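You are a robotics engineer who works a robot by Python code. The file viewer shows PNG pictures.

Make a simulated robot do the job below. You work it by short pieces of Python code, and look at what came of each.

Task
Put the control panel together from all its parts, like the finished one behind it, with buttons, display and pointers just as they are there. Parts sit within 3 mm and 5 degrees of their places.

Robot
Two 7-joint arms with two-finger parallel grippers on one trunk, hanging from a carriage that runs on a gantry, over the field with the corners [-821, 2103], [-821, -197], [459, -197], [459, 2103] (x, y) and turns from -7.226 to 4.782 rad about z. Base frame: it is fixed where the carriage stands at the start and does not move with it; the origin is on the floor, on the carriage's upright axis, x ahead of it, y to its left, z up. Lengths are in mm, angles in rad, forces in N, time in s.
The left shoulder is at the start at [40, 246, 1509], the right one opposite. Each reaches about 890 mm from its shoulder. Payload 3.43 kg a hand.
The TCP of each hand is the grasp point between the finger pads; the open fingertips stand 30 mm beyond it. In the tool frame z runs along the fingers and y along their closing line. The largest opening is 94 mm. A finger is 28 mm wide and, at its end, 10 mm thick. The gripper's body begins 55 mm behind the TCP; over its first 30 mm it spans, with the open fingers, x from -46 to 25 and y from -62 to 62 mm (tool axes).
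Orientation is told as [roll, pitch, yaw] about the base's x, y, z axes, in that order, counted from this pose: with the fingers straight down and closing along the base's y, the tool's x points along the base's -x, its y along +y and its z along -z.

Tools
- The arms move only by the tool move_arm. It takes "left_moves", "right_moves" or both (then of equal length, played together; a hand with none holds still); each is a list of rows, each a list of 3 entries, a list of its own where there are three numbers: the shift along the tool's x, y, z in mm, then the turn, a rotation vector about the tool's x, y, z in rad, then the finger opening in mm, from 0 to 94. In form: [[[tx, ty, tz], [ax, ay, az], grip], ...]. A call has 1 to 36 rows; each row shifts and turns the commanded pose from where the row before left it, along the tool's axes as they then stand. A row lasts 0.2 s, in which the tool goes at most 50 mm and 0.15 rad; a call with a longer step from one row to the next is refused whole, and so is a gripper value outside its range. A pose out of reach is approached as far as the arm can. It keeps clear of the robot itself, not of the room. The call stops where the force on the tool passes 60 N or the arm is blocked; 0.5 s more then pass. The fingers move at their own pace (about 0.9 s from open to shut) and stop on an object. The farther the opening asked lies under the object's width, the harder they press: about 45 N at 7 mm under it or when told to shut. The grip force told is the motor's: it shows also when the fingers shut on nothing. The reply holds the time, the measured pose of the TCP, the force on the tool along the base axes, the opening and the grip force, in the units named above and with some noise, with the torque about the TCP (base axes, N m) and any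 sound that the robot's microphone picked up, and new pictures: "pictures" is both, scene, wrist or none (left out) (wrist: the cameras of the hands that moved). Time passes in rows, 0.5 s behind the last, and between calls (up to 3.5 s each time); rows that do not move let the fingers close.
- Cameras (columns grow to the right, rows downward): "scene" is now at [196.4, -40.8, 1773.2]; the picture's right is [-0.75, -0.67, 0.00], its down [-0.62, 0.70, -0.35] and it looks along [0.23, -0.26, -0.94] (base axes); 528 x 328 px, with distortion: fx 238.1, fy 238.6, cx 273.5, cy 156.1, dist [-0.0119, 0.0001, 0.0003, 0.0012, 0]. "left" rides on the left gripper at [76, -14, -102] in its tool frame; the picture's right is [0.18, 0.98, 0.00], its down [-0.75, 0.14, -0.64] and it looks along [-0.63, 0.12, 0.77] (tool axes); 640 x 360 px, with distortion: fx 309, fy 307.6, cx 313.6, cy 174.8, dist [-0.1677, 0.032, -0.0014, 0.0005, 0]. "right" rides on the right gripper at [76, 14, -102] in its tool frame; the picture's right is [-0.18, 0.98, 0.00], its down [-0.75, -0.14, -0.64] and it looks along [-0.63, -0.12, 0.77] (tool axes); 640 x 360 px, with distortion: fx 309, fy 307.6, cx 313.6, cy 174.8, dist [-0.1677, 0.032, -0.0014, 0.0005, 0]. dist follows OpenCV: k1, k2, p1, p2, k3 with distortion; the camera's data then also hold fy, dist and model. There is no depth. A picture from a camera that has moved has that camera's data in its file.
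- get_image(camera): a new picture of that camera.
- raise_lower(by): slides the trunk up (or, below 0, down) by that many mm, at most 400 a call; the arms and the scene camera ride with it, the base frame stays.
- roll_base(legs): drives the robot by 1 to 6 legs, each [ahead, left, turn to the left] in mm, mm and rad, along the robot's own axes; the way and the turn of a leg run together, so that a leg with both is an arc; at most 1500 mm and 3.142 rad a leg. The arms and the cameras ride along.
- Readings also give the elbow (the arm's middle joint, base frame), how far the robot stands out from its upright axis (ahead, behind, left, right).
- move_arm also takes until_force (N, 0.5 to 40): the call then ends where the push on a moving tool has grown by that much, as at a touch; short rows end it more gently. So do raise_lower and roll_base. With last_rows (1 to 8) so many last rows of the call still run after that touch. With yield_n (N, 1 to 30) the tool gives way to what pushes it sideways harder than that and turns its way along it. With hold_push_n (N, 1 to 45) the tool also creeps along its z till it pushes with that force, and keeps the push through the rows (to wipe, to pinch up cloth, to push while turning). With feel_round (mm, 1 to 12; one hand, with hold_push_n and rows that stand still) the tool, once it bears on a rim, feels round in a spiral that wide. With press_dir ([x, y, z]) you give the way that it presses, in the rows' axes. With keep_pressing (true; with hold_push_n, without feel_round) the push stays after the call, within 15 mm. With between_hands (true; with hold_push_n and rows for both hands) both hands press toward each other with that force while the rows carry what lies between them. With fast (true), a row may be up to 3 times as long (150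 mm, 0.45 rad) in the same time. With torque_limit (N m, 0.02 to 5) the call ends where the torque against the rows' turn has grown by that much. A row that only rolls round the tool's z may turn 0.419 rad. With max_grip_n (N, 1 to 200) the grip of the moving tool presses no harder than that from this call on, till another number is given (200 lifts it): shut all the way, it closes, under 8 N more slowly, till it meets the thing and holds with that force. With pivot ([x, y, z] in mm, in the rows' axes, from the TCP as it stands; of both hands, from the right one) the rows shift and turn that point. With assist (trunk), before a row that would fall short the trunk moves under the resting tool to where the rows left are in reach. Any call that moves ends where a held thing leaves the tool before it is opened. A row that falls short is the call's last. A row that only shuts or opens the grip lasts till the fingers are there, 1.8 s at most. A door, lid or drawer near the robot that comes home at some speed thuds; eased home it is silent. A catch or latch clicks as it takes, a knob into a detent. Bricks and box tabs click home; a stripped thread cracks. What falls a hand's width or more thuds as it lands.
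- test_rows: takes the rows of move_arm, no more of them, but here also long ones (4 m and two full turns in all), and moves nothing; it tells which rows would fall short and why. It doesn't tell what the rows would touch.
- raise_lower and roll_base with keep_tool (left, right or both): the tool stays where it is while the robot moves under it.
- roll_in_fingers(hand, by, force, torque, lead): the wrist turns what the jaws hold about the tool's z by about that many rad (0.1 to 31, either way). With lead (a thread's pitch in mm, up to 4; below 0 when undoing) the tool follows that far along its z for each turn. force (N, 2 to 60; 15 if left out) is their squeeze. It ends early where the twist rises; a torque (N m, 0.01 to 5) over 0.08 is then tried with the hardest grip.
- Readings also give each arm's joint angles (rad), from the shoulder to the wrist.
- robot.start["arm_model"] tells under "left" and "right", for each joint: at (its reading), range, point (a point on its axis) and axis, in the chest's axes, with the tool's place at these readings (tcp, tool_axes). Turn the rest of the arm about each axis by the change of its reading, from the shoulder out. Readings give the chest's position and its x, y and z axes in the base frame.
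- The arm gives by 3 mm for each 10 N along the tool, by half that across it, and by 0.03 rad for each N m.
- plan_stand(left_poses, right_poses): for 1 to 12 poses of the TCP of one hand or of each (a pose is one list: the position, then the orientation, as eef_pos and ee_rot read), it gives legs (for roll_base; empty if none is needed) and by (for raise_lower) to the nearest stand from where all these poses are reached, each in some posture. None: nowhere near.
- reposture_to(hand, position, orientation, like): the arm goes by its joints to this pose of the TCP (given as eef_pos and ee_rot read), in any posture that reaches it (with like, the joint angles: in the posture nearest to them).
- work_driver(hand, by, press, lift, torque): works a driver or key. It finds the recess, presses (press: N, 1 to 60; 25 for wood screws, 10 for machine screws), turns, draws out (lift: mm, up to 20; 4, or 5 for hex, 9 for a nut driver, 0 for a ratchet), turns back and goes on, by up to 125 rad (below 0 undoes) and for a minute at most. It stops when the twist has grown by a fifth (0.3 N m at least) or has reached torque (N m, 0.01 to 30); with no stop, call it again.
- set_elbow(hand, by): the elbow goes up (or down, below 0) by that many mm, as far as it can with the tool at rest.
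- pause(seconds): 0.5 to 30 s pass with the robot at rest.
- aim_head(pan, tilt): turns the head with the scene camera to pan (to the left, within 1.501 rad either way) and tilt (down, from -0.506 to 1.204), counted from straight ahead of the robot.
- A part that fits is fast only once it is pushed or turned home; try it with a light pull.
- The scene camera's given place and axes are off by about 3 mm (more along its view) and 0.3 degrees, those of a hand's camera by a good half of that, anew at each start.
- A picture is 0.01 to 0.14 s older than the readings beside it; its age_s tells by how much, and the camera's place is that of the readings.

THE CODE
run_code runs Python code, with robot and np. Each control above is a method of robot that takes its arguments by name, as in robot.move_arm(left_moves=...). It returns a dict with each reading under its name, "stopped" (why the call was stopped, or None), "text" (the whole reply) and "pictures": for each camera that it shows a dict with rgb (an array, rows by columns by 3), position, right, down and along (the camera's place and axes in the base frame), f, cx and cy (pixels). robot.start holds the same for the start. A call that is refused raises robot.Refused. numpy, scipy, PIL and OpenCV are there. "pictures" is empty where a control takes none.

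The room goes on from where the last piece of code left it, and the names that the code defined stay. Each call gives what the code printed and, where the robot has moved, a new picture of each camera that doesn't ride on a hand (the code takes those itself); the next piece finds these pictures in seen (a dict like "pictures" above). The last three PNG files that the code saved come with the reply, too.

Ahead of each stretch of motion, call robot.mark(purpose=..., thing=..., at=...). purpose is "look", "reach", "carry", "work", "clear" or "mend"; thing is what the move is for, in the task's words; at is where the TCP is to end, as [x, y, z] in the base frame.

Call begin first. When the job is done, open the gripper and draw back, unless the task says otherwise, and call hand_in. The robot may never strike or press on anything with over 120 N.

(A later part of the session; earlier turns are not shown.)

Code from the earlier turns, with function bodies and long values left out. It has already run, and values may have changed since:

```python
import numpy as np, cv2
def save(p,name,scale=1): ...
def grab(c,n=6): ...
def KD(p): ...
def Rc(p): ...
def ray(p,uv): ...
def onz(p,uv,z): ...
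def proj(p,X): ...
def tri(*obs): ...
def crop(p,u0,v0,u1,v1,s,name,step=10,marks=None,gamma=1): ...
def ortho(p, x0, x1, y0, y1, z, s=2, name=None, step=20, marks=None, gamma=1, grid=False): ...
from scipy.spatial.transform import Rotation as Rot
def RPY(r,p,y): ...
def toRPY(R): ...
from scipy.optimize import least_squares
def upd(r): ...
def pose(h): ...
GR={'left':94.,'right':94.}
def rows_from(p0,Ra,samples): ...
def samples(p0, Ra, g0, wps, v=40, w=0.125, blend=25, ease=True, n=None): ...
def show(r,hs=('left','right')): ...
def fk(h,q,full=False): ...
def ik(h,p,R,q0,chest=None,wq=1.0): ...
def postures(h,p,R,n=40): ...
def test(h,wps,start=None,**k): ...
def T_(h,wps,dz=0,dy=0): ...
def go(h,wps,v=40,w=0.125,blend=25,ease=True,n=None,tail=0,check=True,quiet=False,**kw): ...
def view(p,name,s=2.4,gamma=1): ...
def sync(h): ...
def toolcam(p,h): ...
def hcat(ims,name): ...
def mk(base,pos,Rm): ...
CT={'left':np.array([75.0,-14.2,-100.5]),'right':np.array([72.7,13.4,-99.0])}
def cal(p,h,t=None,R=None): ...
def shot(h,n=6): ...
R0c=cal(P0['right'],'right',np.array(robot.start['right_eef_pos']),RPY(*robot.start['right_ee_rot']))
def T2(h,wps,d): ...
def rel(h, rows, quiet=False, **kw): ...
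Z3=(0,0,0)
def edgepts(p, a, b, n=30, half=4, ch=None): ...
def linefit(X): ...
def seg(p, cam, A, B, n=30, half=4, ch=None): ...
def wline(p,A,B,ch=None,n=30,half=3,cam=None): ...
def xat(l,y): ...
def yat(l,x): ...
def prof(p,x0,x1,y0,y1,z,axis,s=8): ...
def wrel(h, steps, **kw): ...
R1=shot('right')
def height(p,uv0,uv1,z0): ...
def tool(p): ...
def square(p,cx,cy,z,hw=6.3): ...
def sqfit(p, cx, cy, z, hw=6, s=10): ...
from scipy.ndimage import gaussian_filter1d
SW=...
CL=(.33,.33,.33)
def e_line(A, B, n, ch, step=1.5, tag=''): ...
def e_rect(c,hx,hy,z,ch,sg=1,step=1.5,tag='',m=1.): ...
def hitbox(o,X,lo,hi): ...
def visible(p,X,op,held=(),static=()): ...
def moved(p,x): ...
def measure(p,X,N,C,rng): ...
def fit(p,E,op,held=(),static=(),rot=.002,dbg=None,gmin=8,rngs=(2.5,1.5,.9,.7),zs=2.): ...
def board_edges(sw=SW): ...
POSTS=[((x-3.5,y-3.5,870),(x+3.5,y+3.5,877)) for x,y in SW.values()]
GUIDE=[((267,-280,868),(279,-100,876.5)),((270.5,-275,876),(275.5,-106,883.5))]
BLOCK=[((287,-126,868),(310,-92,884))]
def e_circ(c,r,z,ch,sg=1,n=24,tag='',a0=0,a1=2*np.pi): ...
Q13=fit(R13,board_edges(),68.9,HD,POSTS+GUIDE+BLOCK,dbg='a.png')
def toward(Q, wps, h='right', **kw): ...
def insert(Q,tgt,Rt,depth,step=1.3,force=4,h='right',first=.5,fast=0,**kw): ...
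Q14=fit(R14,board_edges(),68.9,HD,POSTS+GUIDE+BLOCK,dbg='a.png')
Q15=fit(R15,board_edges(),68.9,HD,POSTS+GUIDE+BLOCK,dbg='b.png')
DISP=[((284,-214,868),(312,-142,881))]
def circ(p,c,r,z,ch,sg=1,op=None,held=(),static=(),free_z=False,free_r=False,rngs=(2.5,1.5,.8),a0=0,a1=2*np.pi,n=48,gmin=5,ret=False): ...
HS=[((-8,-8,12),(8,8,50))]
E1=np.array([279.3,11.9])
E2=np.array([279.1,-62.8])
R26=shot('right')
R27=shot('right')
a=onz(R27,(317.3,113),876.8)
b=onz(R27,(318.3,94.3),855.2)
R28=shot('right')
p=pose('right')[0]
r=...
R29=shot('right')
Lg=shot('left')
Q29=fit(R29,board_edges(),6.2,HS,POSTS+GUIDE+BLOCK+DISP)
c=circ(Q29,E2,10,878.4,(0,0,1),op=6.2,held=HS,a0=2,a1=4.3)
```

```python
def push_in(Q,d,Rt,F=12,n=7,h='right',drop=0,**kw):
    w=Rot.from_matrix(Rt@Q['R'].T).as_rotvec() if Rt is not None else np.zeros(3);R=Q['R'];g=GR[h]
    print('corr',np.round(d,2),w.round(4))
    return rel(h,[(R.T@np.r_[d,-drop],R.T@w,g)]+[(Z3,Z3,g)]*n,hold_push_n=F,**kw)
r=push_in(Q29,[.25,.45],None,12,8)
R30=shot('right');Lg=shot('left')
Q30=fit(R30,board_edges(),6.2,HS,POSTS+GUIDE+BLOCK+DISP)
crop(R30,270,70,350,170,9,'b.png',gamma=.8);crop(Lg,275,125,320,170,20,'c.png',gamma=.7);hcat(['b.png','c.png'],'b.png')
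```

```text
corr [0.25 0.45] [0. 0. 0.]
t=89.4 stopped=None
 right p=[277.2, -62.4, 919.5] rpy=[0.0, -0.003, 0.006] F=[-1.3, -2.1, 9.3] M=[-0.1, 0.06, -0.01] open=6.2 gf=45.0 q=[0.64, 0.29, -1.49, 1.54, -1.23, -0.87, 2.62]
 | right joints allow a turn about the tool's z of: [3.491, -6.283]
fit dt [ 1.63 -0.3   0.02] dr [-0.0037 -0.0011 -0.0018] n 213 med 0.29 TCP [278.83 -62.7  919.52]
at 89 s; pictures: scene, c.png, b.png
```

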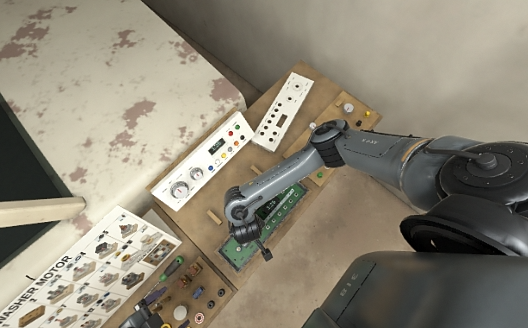

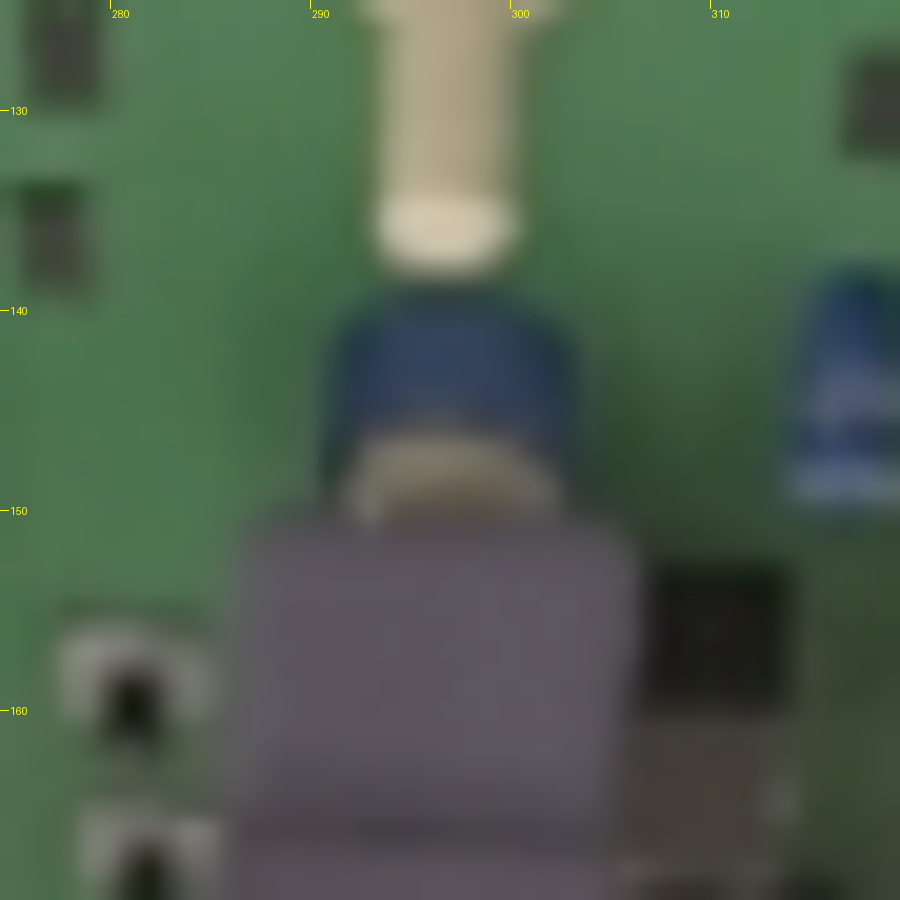

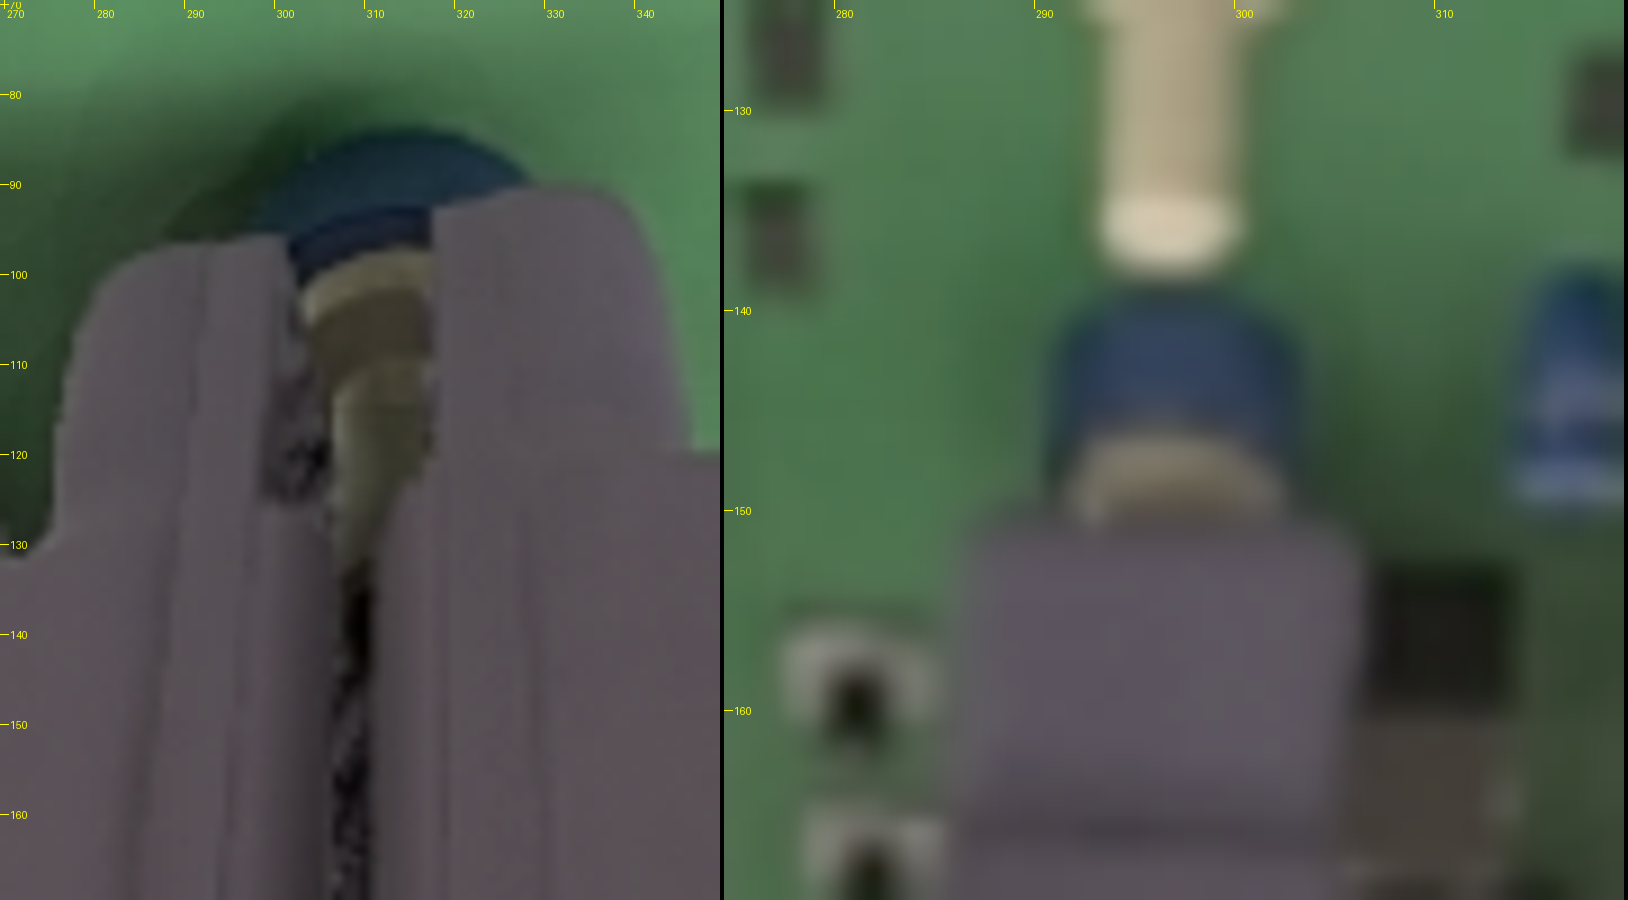

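```python
BT={}
for k,a in dict(green=(501.8,42),white=(464.5,47),orange=(434.5,49),blue=(401,51.7),red=(344,63.7),grey=(305.7,64.8),black=(277,88.3),yellow=(233.3,96)).items():
    BT[k]=onz(R0c,a,870);print(k,BT[k].round(1))
robot.mark(purpose='clear',thing='second knob shaft',at=[279,-63,950])
r=rel('right',[((0,0,-3),Z3,0),(Z3,Z3,22)],quiet=True)
p=pose('right')[0];b=BT['blue']
robot.mark(purpose='reach',thing='blue button',at=[b[0],b[1],889])
r=go('right',[(p+[0,0,30],RPY(0,0,0),22),((b[0]+4,b[1]+40,942),None,30),((b[0],b[1],925),None,30),((b[0],b[1],910),None,30)],blend=9,tail=1)
R31=shot('right');Lg=shot('left')
crop(R31,0,0,640,240,2,'a.png',step=40,gamma=.8)
crop(R31,190,60,430,170,6,'b.png',gamma=.8);crop(Lg,260,100,340,200,10,'c.png',gamma=.7)
```

```text
green [ 233.1 -398.   870. ]
white [ 234.2 -448.   870. ]
orange [ 231.9 -486.9  870. ]
blue [ 229.4 -529.2  870. ]
red [ 233.3 -600.7  870. ]
grey [ 226.1 -647.8  870. ]
black [ 250.1 -690.9  870. ]
yellow [ 248.9 -751.2  870. ]
t=93.7 stopped=None
 right p=[228.4, -526.2, 905.5] rpy=[0.001, -0.004, -0.003] F=[0.5, -0.2, 0.5] M=[0.01, 0.02, 0.01] open=30.3 gf=0.0 q=[0.43, 1.34, -1.46, 1.65, -0.55, -0.28, 1.71]
 | right joints allow a turn about the tool's z of: [1.222, -4.887]
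 rows 16 err [-1.   3.  -4.5]
at 94 s; pictures: scene, a.png, b.png, c.png
```

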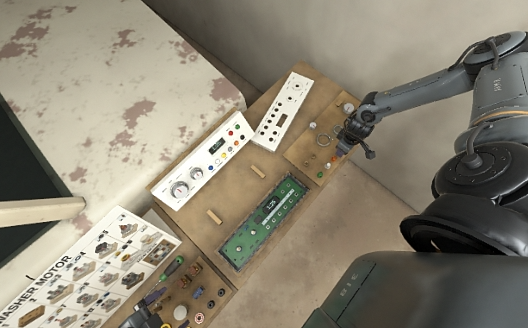

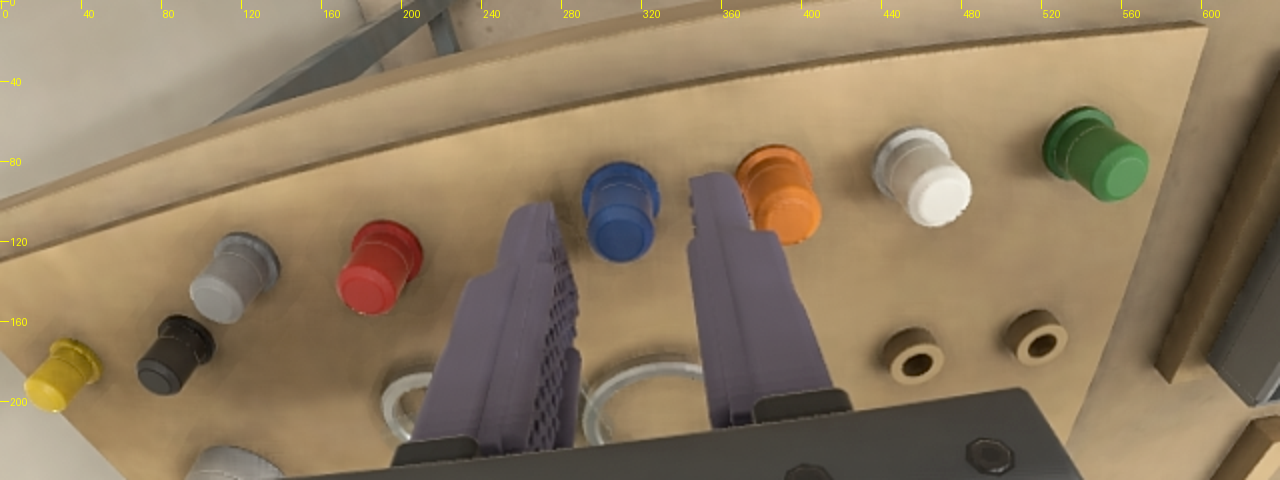

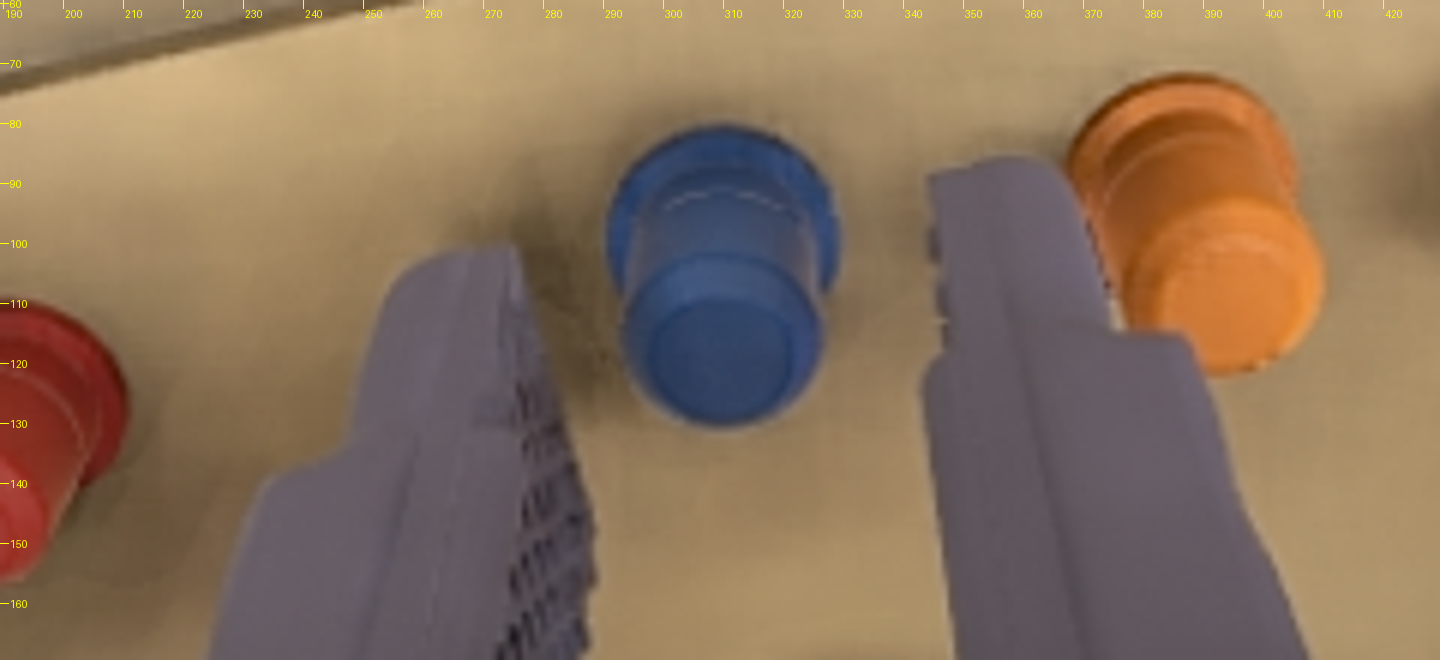

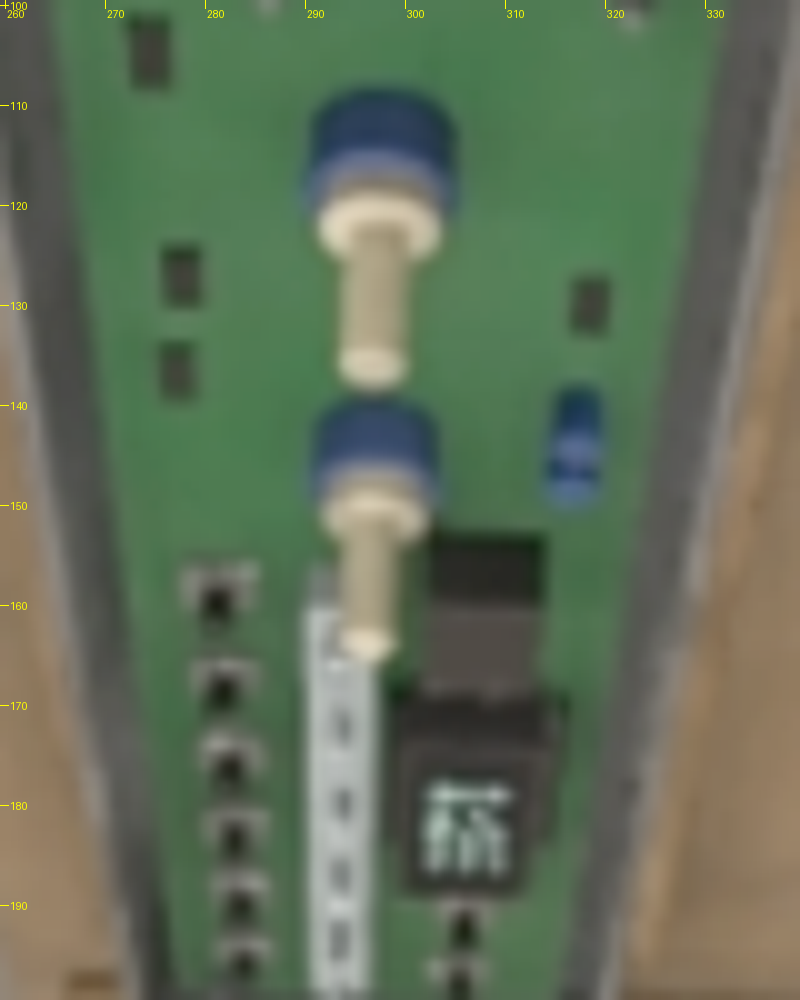

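```python
ROT={'right':RPY(.004,-.003,-.002),'left':pose('left')[1]}
def chain(h,rows,r):
    R=ROT[h]
    for a in rows: R=R@Rot.from_rotvec(a[1]).as_matrix()
    if np.linalg.norm(r[h+'_ft_force'])<3:
        R=R@Rot.from_rotvec(.2*Rot.from_matrix(R.T@pose(h)[1]).as_rotvec()).as_matrix()
    ROT[h]=R
def go(h,wps,v=40,w=0.125,blend=25,ease=True,n=None,tail=0,check=True,quiet=False,p0=None,**kw):
    p=pose(h)[0] if p0 is None else np.array(p0,float);R=ROT[h]
    sm=samples(p,R,GR[h],wps,v,w,blend,ease,n);sm=sm+[sm[-1]]*tail
    rows=rows_from(p,R,sm);assert len(rows)<=36,len(rows)
    if check:
        t=robot.test_rows(**{h+'_moves':rows})['text']
        if 'every row' not in t: raise RuntimeError('NOT MOVED: '+t)
    r=upd(robot.move_arm(**{h+'_moves':rows},**kw));GR[h]=sm[-1][2];chain(h,rows,r);sync(h)
    if not quiet or r['stopped']: show(r,(h,)); print(' rows',len(rows),'err',(pose(h)[0]-sm[-1][0]).round(1))
    return r
def rel(h,rows,quiet=False,**kw):
    rows=[[list(map(float,a)),list(map(float,b)),float(g)] for a,b,g in rows]
    r=upd(robot.move_arm(**{h+'_moves':rows},**kw));GR[h]=rows[-1][2];chain(h,rows,r);sync(h)
    if not quiet or r['stopped']: show(r,(h,))
    return r
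def toward(Q,wps,h='right',**kw): return go(h,wps,p0=Q['t'],**kw)
print('white top',tri((R31,(470,100.3)),(R1,(189.3,43.7)),(R0c,(464.7,47.2))))
print('blue top',tri((R31,(309.5,119.3)),(R1,(121.5,116)),(R0c,(401.2,52))))
print('tray corner',tri((R31,(603.5,13.7)),(R0c,(521.3,12.6))))
for z in(847,848.5): circ(R31,(229.5,-529),10.3,z,(-1,0,1),free_r=True,a0=1.5,a1=4.8)
for z in(866,868): circ(R31,(229.5,-529),7.8,z,(-1,0,1),free_r=True,a0=-1.4,a1=1.4)
for z in(868,870): print(onz(R31,[(309.5,119.3),(297.3,119.3),(321.7,119.3)],z).round(2))
crop(R31,515,45,585,110,16,'a.png',gamma=.7)
# board model: guide and others
def prof2(p,*a):return [x for x in prof(p,*a) if abs(x[1])>30]
for Q in(Q13,Q14,Q15,Q29):
    print('--');print('guide x',prof2(Q,265,281,-165,-150,876.3,'x'),'ends',prof2(Q,268,270.5,-108,-100,876.3,'y'),prof2(Q,268,270.5,-282,-274,876.3,'y'))
    circ(Q,(273,-126.6),2.5,876.3,CL,sg=-1,free_r=True,rngs=(1.2,.8));
    if Q is not Q29: circ(Q,(273,-254.6),2.5,876.3,CL,sg=-1,free_r=True,rngs=(1.2,.8))
```

```text
white top (array([ 233.7, -448.4,  870.3]), [np.float64(1.3), np.float64(0.6), np.float64(0.6)])
blue top (array([ 230.9, -528.5,  867.2]), [np.float64(2.5), np.float64(1.5), np.float64(0.2)])
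tray corner (array([ 206.5, -356.8,  839.1]), [np.float64(0.1), np.float64(0.0)])
circ [ 230.62 -528.93  847.     10.72] n 48 med 0.1
circ [ 229.9  -528.78  848.5    10.62] n 48 med 0.09
circ [ 231.21 -529.    866.      8.39] n 48 med 0.03
circ [ 230.12 -528.76  868.      8.27] n 48 med 0.03
[[ 231.56 -529.28  868.  ]
 [ 230.39 -535.3   868.  ]
 [ 232.71 -523.26  868.  ]]
[[ 230.44 -529.04  870.  ]
 [ 229.29 -534.97  870.  ]
 [ 231.58 -523.1   870.  ]]
--
guide x [(280.13, -73), (279.13, 369), (268.1, -384), (265.52, 66)] ends [(-104.39, -59), (-105.05, 393)] [(-276.67, -254)]
circ [ 273.57 -127.03  876.3     2.68] n 48 med 0.03
circ [ 273.5  -254.84  876.3     2.61] n 48 med 0.04
--
guide x [(280.03, -90), (279.06, 357), (268.06, -373)] ends [(-105.09, 312)] [(-276.69, -277)]
circ [ 273.56 -127.01  876.3     2.67] n 48 med 0.03
circ [ 273.49 -254.89  876.3     2.63] n 48 med 0.05
--
guide x [(279.97, -114), (279.11, 467), (268.06, -431)] ends [(-104.4, -62), (-105.12, 365)] [(-276.66, -306)]
circ [ 273.54 -127.    876.3     2.68] n 48 med 0.03
circ [ 273.43 -254.77  876.3     2.59] n 48 med 0.07
--
guide x [(279.21, 218), (268.24, -215)] ends [(-102.27, 116), (-104.92, 52)] [(-276.91, -171)]
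circ [ 273.7  -127.15  876.3     2.66] n 48 med 0.03
at 94 s; pictures: a.png
```

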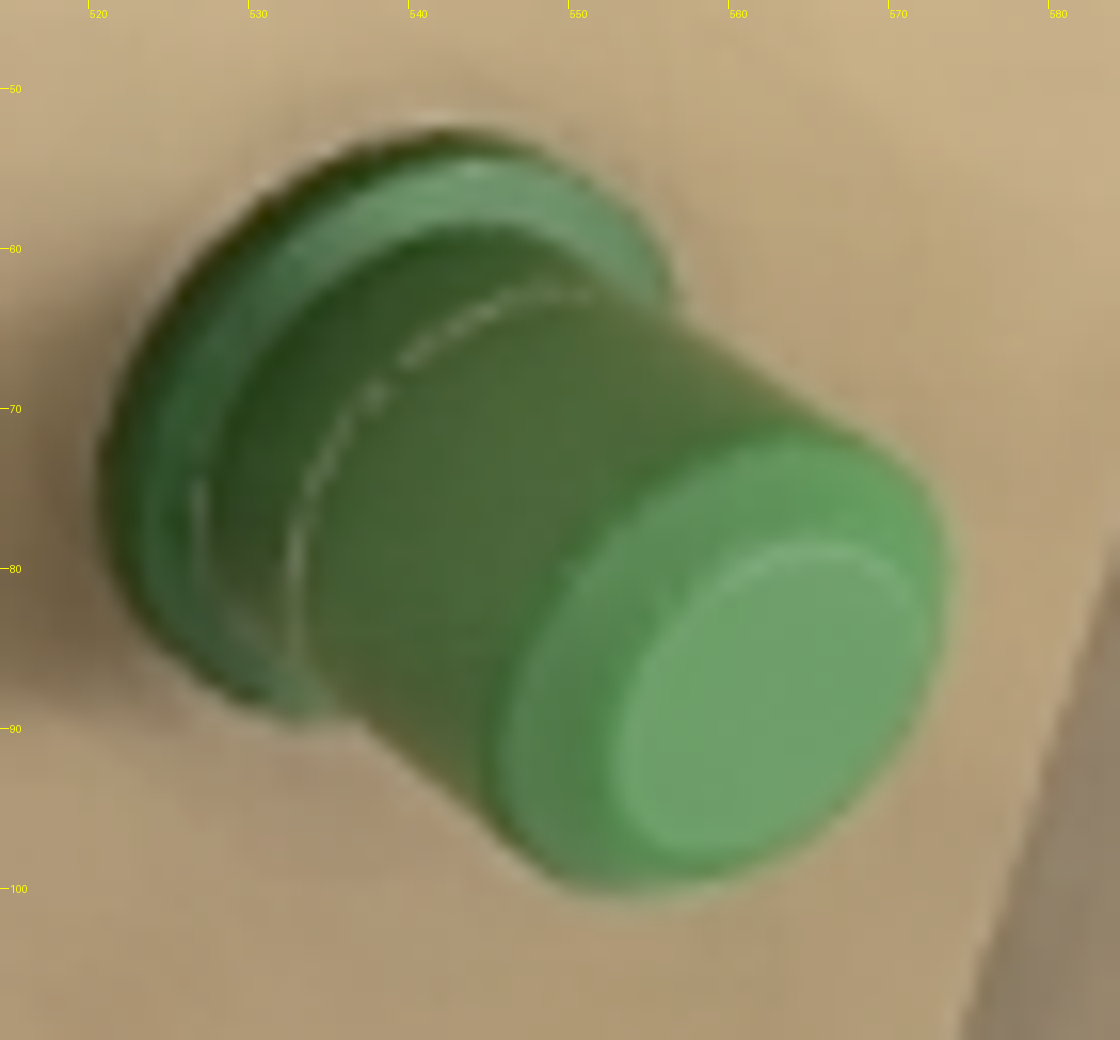

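```python
def measure_c(p,X,N,rng):
    img=p['rgb'].astype(np.float32);s=np.arange(-rng-.8,rng+.81,.1)
    Tn=np.cross(N,[0,0,1.]);v=0
    for o in(-.4,0,.4):
        uv=proj(p,X[:,None]+s[None,:,None]*N[:,None]+o*Tn[:,None]).astype(np.float32)
        v=v+cv2.remap(img,uv[...,0],uv[...,1],cv2.INTER_CUBIC)/3
    G=gaussian_filter1d(v,2.5,axis=1,order=1,mode='nearest')*10
    g=np.linalg.norm(G,axis=2);g[:,np.abs(s)>rng+.3]=0
    i=g.argmax(1);gm=g.max(1)
    w=np.clip(g-.6*gm[:,None],0,None)*(np.abs(s[None]-s[i][:,None])<.8)
    return (w*s).sum(1)/(w.sum(1)+1e-9),gm*(np.abs(s[i])<rng+.15)
def tp(p):
    q=tool(p);q['t']=np.zeros(3);q['R']=np.eye(3);return q
def rfit(p,x0,parts,op,zprior=None,rngs=(3,1.6,.9,.7),dbg=None,gmin=12,occl=True):
    # rigid fit in the tool frame; parts: (radius, height over the base, a0, a1, n), angle 0 toward the camera
    q=tp(p);x=np.array(x0,float)
    U=[];Rr_=[];Hh=[]
    for r_,h_,a0,a1,n in parts:
        t=np.linspace(a0,a1,n);U+=list(np.c_[np.cos(t),np.sin(t),0*t]);Rr_+=[r_]*n;Hh+=[h_]*n
    U=np.array(U);Rr_=np.array(Rr_);Hh=np.array(Hh);o=q['position']
    for rng in rngs:
        X=x+U*Rr_[:,None]-np.outer(Hh,[0,0,1.]);ok=visible2(q,X,op) if occl else np.ones(len(X),bool)
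        d,g=measure_c(q,X[ok],U[ok],rng);k=g>gmin
        D=X[ok][k]+d[k,None]*U[ok][k]-o;rr=Rr_[ok][k];hh=Hh[ok][k]
        def f(y):
            Y=o+D*((y[2]-hh-o[2])/D[:,2])[:,None]
            return np.r_[np.linalg.norm(Y[:,:2]-y[:2],axis=1)-rr,(y[2]-zprior[0])*zprior[1] if zprior else 0]
        s=least_squares(f,x,loss='soft_l1',f_scale=.12);x=s.x
    print('rfit',x.round(2),'n',k.sum(),'med',np.median(np.abs(s.fun[:-1])).round(2))
    if dbg: crop(q,dbg[1] if len(dbg)>1 else 265,65,dbg[2] if len(dbg)>1 else 360,175,8,dbg[0],marks=proj(q,(x+U*Rr_[:,None]-np.outer(Hh,[0,0,1.]))[ok][k]),gamma=.7)
    return x
def visible2(q,X,op):
    uv=proj(q,X);ok=(uv[:,0]>4)&(uv[:,0]<635)&(uv[:,1]>3)&(uv[:,1]<np.interp(uv[:,0],[0,120,640],[350,222,186])-3);o=q['position']
    for s in(1,-1):
        for (x,a,b,z0,z1) in((14.7,-.2,12,8,30.7),(17,-1.2,17,-20,11),(18,-1.2,21,-60,-20)):
            y=sorted([s*(op/2+a),s*(op/2+b)]);ok&=~hitbox(o,X,(-x,y[0],z0),(x,y[1],z1))
    return ok
BP=[(10.5,0,-1.3,1.6,24),(8,20.2,np.pi-1.3,np.pi+1.6,24)]
x=rfit(R31,(-2,-2.5,57),BP,30,dbg=('a.png',))
for k in('orange','white','green','red','grey','black','yellow'):
    x0=R31['R'].T@(np.r_[BT[k][:2],848.5]-R31['t']);a=np.arctan2(*(CT['right']-x0)[[1,0]])
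    xx=rfit(R31,x0,[(10.5,0,a-1.3,a+1.3,24),(8,20.2,a+np.pi-1.3,a+np.pi+1.3,24)],30);print('   ',k,(R31['t']+R31['R']@xx).round(1))
```

```text
rfit [ 5.000e-02 -2.280e+00  5.469e+01] n 48 med 0.08
rfit [-1.18 37.97 52.34] n 29 med 0.03
    orange [ 229.9 -488.2  853.2]
rfit [-4.98 78.11 57.92] n 48 med 0.08
    white [ 233.8 -448.   847.7]
rfit [ -1.4  124.14  52.68] n 48 med 0.1
    green [ 230.4 -402.   852.9]
rfit [ -2.81 -72.25  54.18] n 47 med 0.1
    red [ 231.2 -598.4  851.3]
rfit [   5.09 -115.77   50.76] n 48 med 0.08
    grey [ 223.2 -641.9  854.6]
rfit [ -17.36 -157.08   50.66] n 42 med 0.2
    black [ 245.5 -683.3  854.8]
rfit [ -22.9  -229.59   59.  ] n 45 med 0.13
    yellow [ 250.9 -755.8  846.4]
at 94 s; pictures: a.png
```

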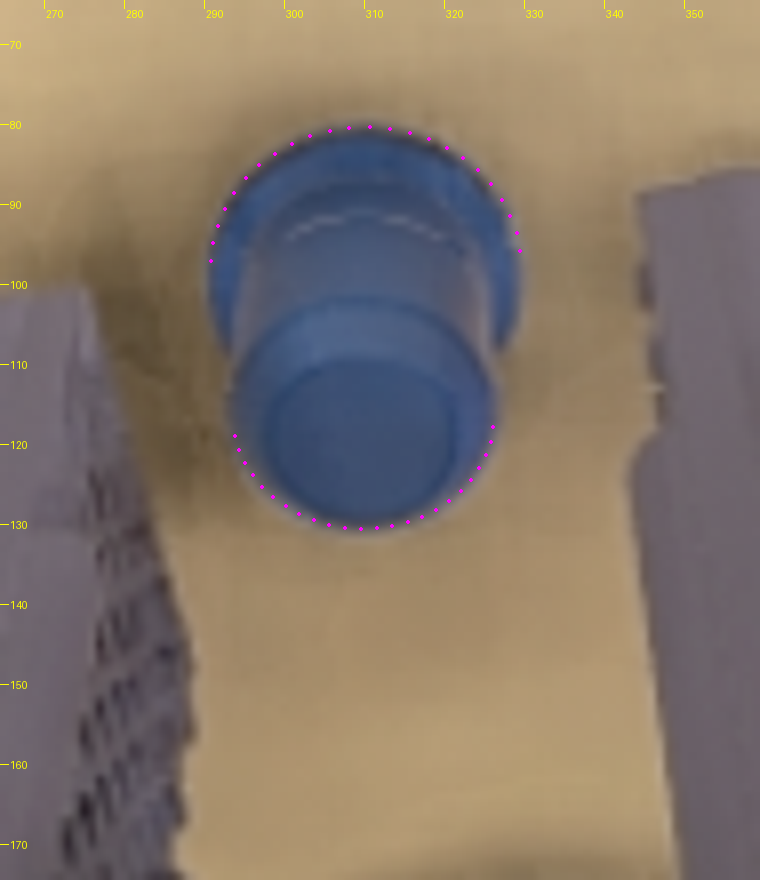

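```python
ZT=847.8
BP=[(10.65,0,-1.3,1.6,24),(8.2,20.2,np.pi-1.3,np.pi+1.6,24)]
def guide_edges():
    E=e_line((268.1,-275,876.3),(268.1,-107,876.3),(1,0,0),CL,3,'g-')+e_line((279.1,-275,876.3),(279.1,-107,876.3),(-1,0,0),CL,3,'g+')
    E+=e_circ((273.55,-127.02),2.66,876.3,CL,sg=-1,n=14,tag='h1')+e_circ((273.48,-254.83),2.62,876.3,CL,sg=-1,n=14,tag='h2')
    return E
PIPES=[((270.8,y-2.6,876.3),(276.2,y+2.6,883.3)) for y in -110.9-32*np.arange(6)]
SHAFTS=[((E[0]-10.5,E[1]-10.5,868),(E[0]+10.5,E[1]+10.5,884)) for E in(E1,E2)]+[((E[0]-5,E[1]-5,868),(E[0]+5,E[1]+5,906)) for E in(E1,E2)]
PLACED=[]
def bfit(p,op,held,dbg=None):
    st=POSTS+[((268.5,-276,868),(278.8,-105.5,876))]+PIPES+BLOCK+DISP+SHAFTS
    for k in PLACED:
        x,y=SW[k];st=st+[((x-11,y-11,868),(x+11,y+11,872.5)),((x-8.5,y-8.5,868),(x+8.5,y+8.5,893))]
    return fit(p,board_edges([k for k in SW if k not in PLACED])+guide_edges(),op,held,st,dbg=dbg)
HB=[((-11,-11,38),(11,11,44)),((-9,-9,19),(9,9,44))]
def pick_button(k,P):
    zt=P['t'][2]-ZT
    x=rfit(P,np.r_[(P['R'].T@(np.r_[BT[k][:2],ZT]-P['t']))[:2],zt],BP,GR['right'],zprior=(zt,3),rngs=(4,2,1,.7))
    c=P['t']+P['R']@x;print('button at',c.round(1))
    r=toward(P,[((c[0],c[1],ZT+42.5),None,26)],v=9,quiet=True)
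    P2=shot('right');zb=.55*(P2['t'][2]-ZT)+.45*42.5
    x=rfit(P2,(0,0,zb),BP,26,zprior=(zb,3),rngs=(2.5,1.2,.7),dbg=('a.png',));print('read zb',P2['t'][2]-ZT)
    r=rel('right',[(Z3,Z3,0)],quiet=True);print('opening',r['right_opening'],r['right_ft_force'])
    return x
def carry_button(k,x,hz=884.5):
    tx,ty=SW[k];robot.mark(purpose='carry',thing=k+' button',at=[tx,ty,870+x[2]])
    p=pose('right')[0];Rt=RPY(0,0,0)
    r=go('right',[(p+[0,0,34],None,0),((p[0]+.15*(tx-p[0]),p[1]+45,950),Rt,0),((tx+x[0],ty-14,949),Rt,0),((tx+x[0],ty,hz+x[2]),Rt,0)],blend=10,tail=2)
    P=shot('right');Q=bfit(P,15,HB);Lq=shot('left')
    xh=rfit(P,(x[0],0,x[2]),BP,15,zprior=(x[2],3),rngs=(1.5,.9,.7),dbg=('b.png',))
    b=Q['t']+Q['R']@np.r_[xh[0],0,xh[2]];print('bottom',b.round(2),'err',(np.array(SW[k])-b[:2]).round(2))
    u,v=proj(Lq,b);u=int(u);v=int(v)
    crop(Lq,u-20,v-25,u+20,v+20,18,'c.png',gamma=.7,marks=proj(Lq,[b+[dx,0,.7] for dx in(-10.6,0,10.6)]+[np.r_[SW[j],876.7] for j in SW]));hcat(['a.png','b.png','c.png'],'a.png')
    return Q,xh,b,Lq
x=pick_button('blue',R31)
Q,xh,b,Lq=carry_button('blue',x)
```

```text
rfit [-1.39 -2.6  57.67] n 48 med 0.11
button at [ 230.  -528.7  847.8]
rfit [-0.11  1.73 43.7 ] n 47 med 0.09
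read zb 44.700000000000045
opening 15.3 [-0.8, -0.1, -0.1]
t=99.0 stopped=None
 right p=[254.0, -110.6, 927.1] rpy=[0.002, 0.006, -0.004] F=[0.2, 0.3, -1.0] M=[0.0, 0.0, 0.02] open=15.3 gf=44.7 q=[0.59, 0.44, -1.47, 1.7, -1.25, -0.9, 2.63]
 | right joints allow a turn about the tool's z of: [3.84, -6.283]
 rows 16 err [ 1.2  0.  -1.1]
fit dt [ 0.86 -0.82 -0.44] dr [-0.0046 -0.0003 -0.0012] n 308 med 0.26 TCP [ 254.86 -111.42  926.66]
rfit [-0.7   0.09 43.71] n 23 med 0.08
bottom [ 255.31 -111.54  882.95] err [-2.36  0.94]
at 99 s; pictures: scene, b.png, c.png
```

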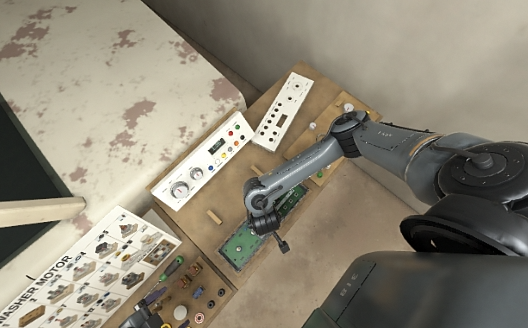

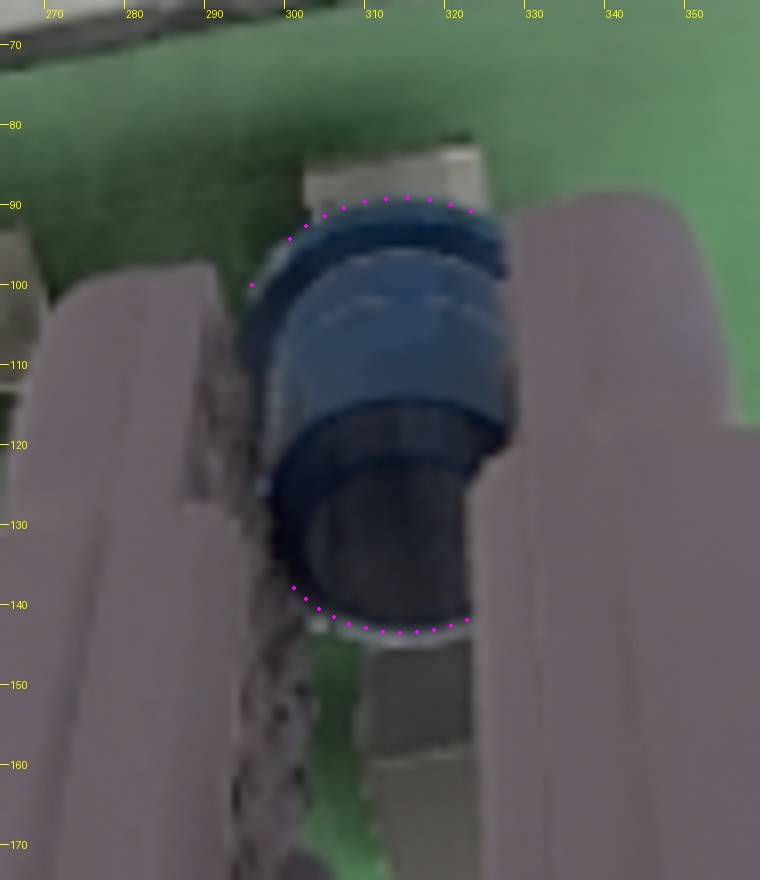

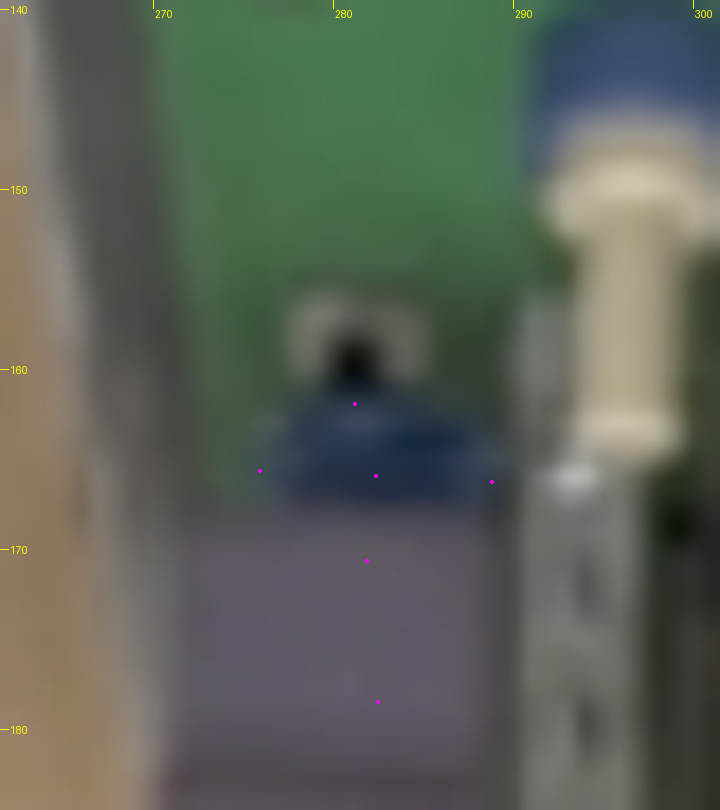

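```python
def seat_button(k,Q,xh,b,F=10,dx=0):
    robot.mark(purpose='work',thing=k+' button',at=[SW[k][0],SW[k][1],870+xh[2]])
    d=np.array(SW[k])+[.1+dx,0]-b[:2]
    r=push_in(Q,d,None,F,7)
    P=shot('right');Q2=bfit(P,15,HB)
    x2=rfit(P,(xh[0],0,xh[2]),BP,15,zprior=(xh[2],3),rngs=(1.5,.9,.7),dbg=('b.png',))
    b2=Q2['t']+Q2['R']@np.r_[x2[0],0,x2[2]];print('bottom',b2.round(2),'err',(np.array(SW[k])-b2[:2]).round(2))
    return Q2,b2,r
Q2,b2,r=seat_button('blue',Q,xh,b,dx=-.1)
Lq=shot('left');crop(Lq,262,140,302,185,18,'c.png',gamma=.7);hcat(['b.png','c.png'],'c.png')
```

```text
corr [-2.36  0.94] [0. 0. 0.]
t=100.8 stopped=None
 right p=[252.5, -109.5, 915.4] rpy=[0.002, 0.006, -0.004] F=[-1.8, -0.4, 10.3] M=[-0.07, 0.05, -0.02] open=15.3 gf=44.8 q=[0.57, 0.44, -1.48, 1.67, -1.2, -0.9, 2.58]
 | right joints allow a turn about the tool's z of: [3.665, -6.283]
fit dt [ 0.27 -1.46  0.23] dr [-0.0043 -0.0001 -0.0011] n 279 med 0.26 TCP [ 252.77 -110.96  915.63]
rfit [-0.95  0.2  43.71] n 21 med 0.17
bottom [ 253.46 -111.07  871.91] err [-0.51  0.47]
at 101 s; pictures: scene, b.png, c.png
```

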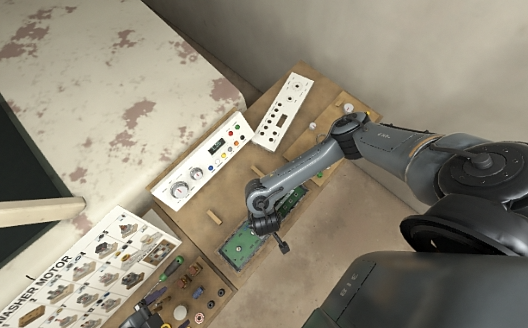

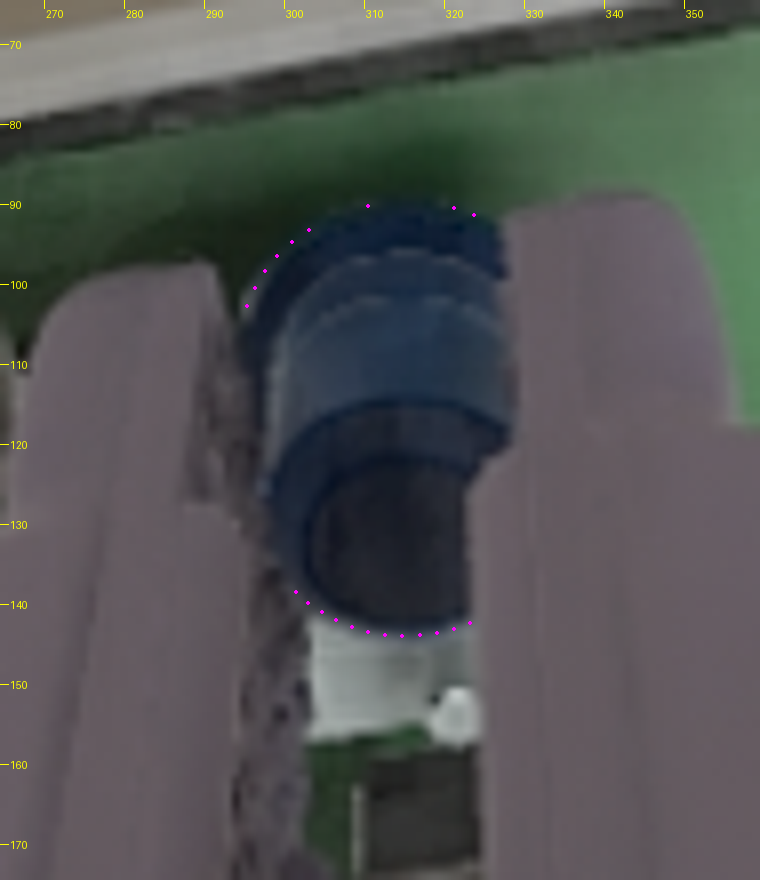

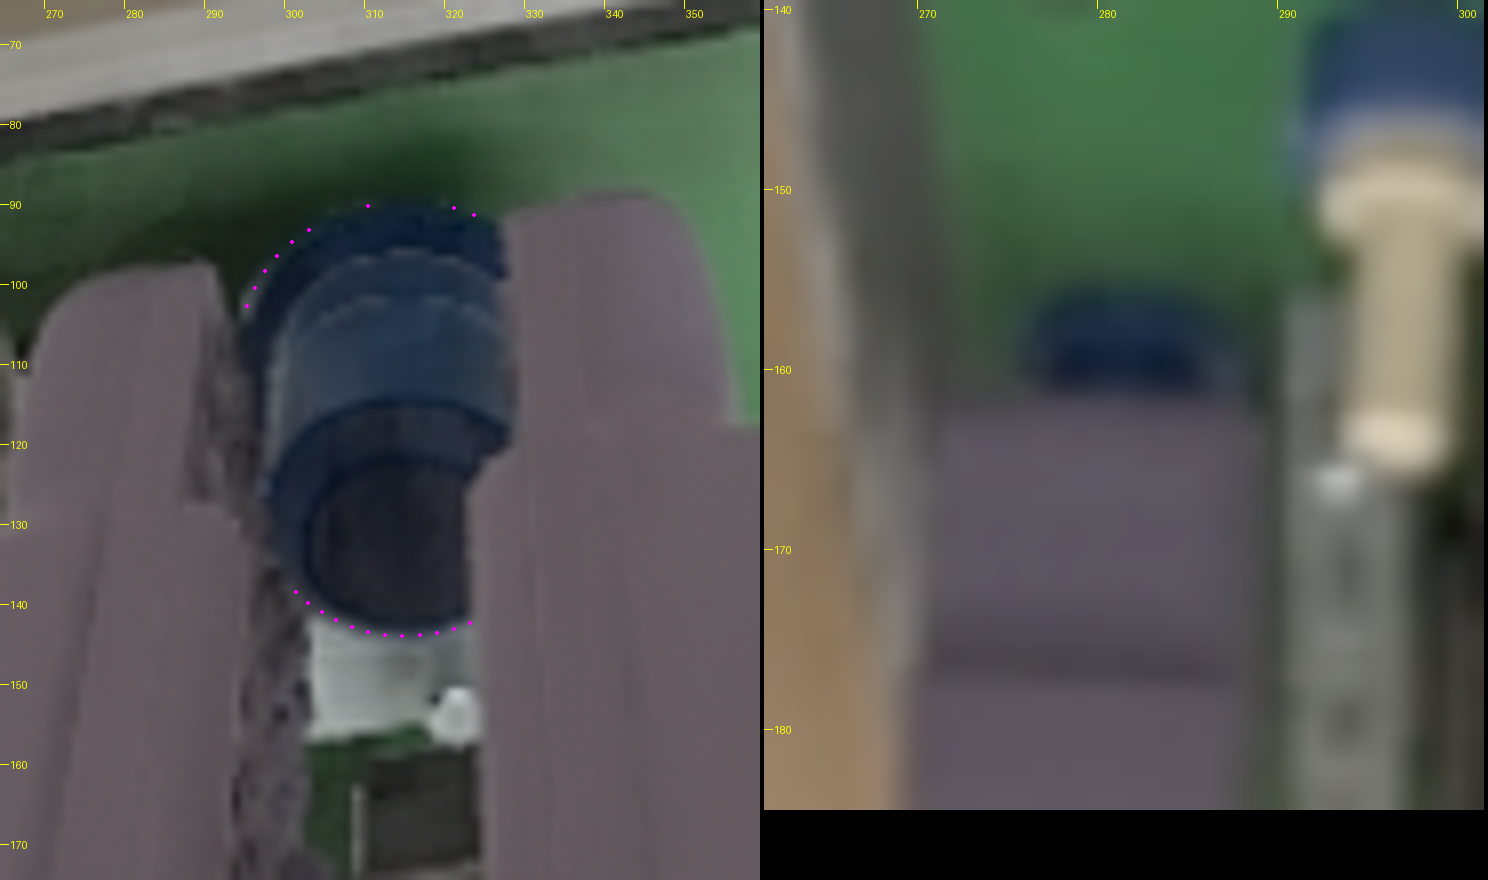

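```python
def release_and_reach(k,nxt,r):
    robot.mark(purpose='clear',thing=k+' button',at=[SW[k][0],SW[k][1],945])
    Fz=max(r['right_ft_force'][2],0)
    rel('right',[((0,0,-.3*Fz),Z3,0),(Z3,Z3,22)],quiet=True)
    PLACED.append(k)
    if nxt is None: return
    p=pose('right')[0];b=BT[nxt]
    robot.mark(purpose='reach',thing=nxt+' button',at=[b[0],b[1],890])
    go('right',[(p+[0,0,24],None,22),((b[0]+.1*(p[0]-b[0]),b[1]+30,938),RPY(0,0,0),28),((b[0],b[1],921),None,28),((b[0],b[1],908),None,28)],blend=9,tail=1)
    return shot('right')
P=release_and_reach('blue','white',r)
x=pick_button('white',P)
Q,xh,b,Lq=carry_button('white',x)
```

```text
t=104.5 stopped=None
 right p=[232.0, -449.5, 906.3] rpy=[0.002, 0.006, -0.004] F=[-0.2, 0.1, -0.5] M=[0.01, 0.01, -0.04] open=28.0 gf=0.1 q=[0.46, 1.25, -1.48, 1.77, -0.63, -0.44, 1.84]
 | right joints allow a turn about the tool's z of: [1.222, -5.061]
 rows 13 err [-2.2 -1.5 -1.7]
rfit [-2.5   0.97 58.54] n 48 med 0.15
button at [ 234.2 -448.4  847.7]
rfit [ 1.46  0.17 43.43] n 38 med 0.16
read zb 44.200000000000045
opening 15.6 [-0.3, 0.9, 0.2]
t=109.3 stopped=None
 right p=[254.8, -141.8, 928.7] rpy=[-0.003, -0.001, -0.005] F=[0.0, 0.2, 1.2] M=[-0.01, -0.01, -0.01] open=15.6 gf=44.7 q=[0.57, 0.53, -1.45, 1.76, -1.23, -0.89, 2.58]
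 | right joints allow a turn about the tool's z of: [3.84, -6.109]
 rows 13 err [0.4 0.8 0.8]
fit dt [ 0.52 -0.24 -0.04] dr [-0.0063 -0.     -0.0003] n 276 med 0.25 TCP [ 255.32 -142.04  928.66]
rfit [ 1.3  -0.73 43.44] n 20 med 0.43
bottom [ 254.06 -142.44  885.22] err [-1.11 -0.16]
at 109 s; pictures: scene, b.png, c.png
```

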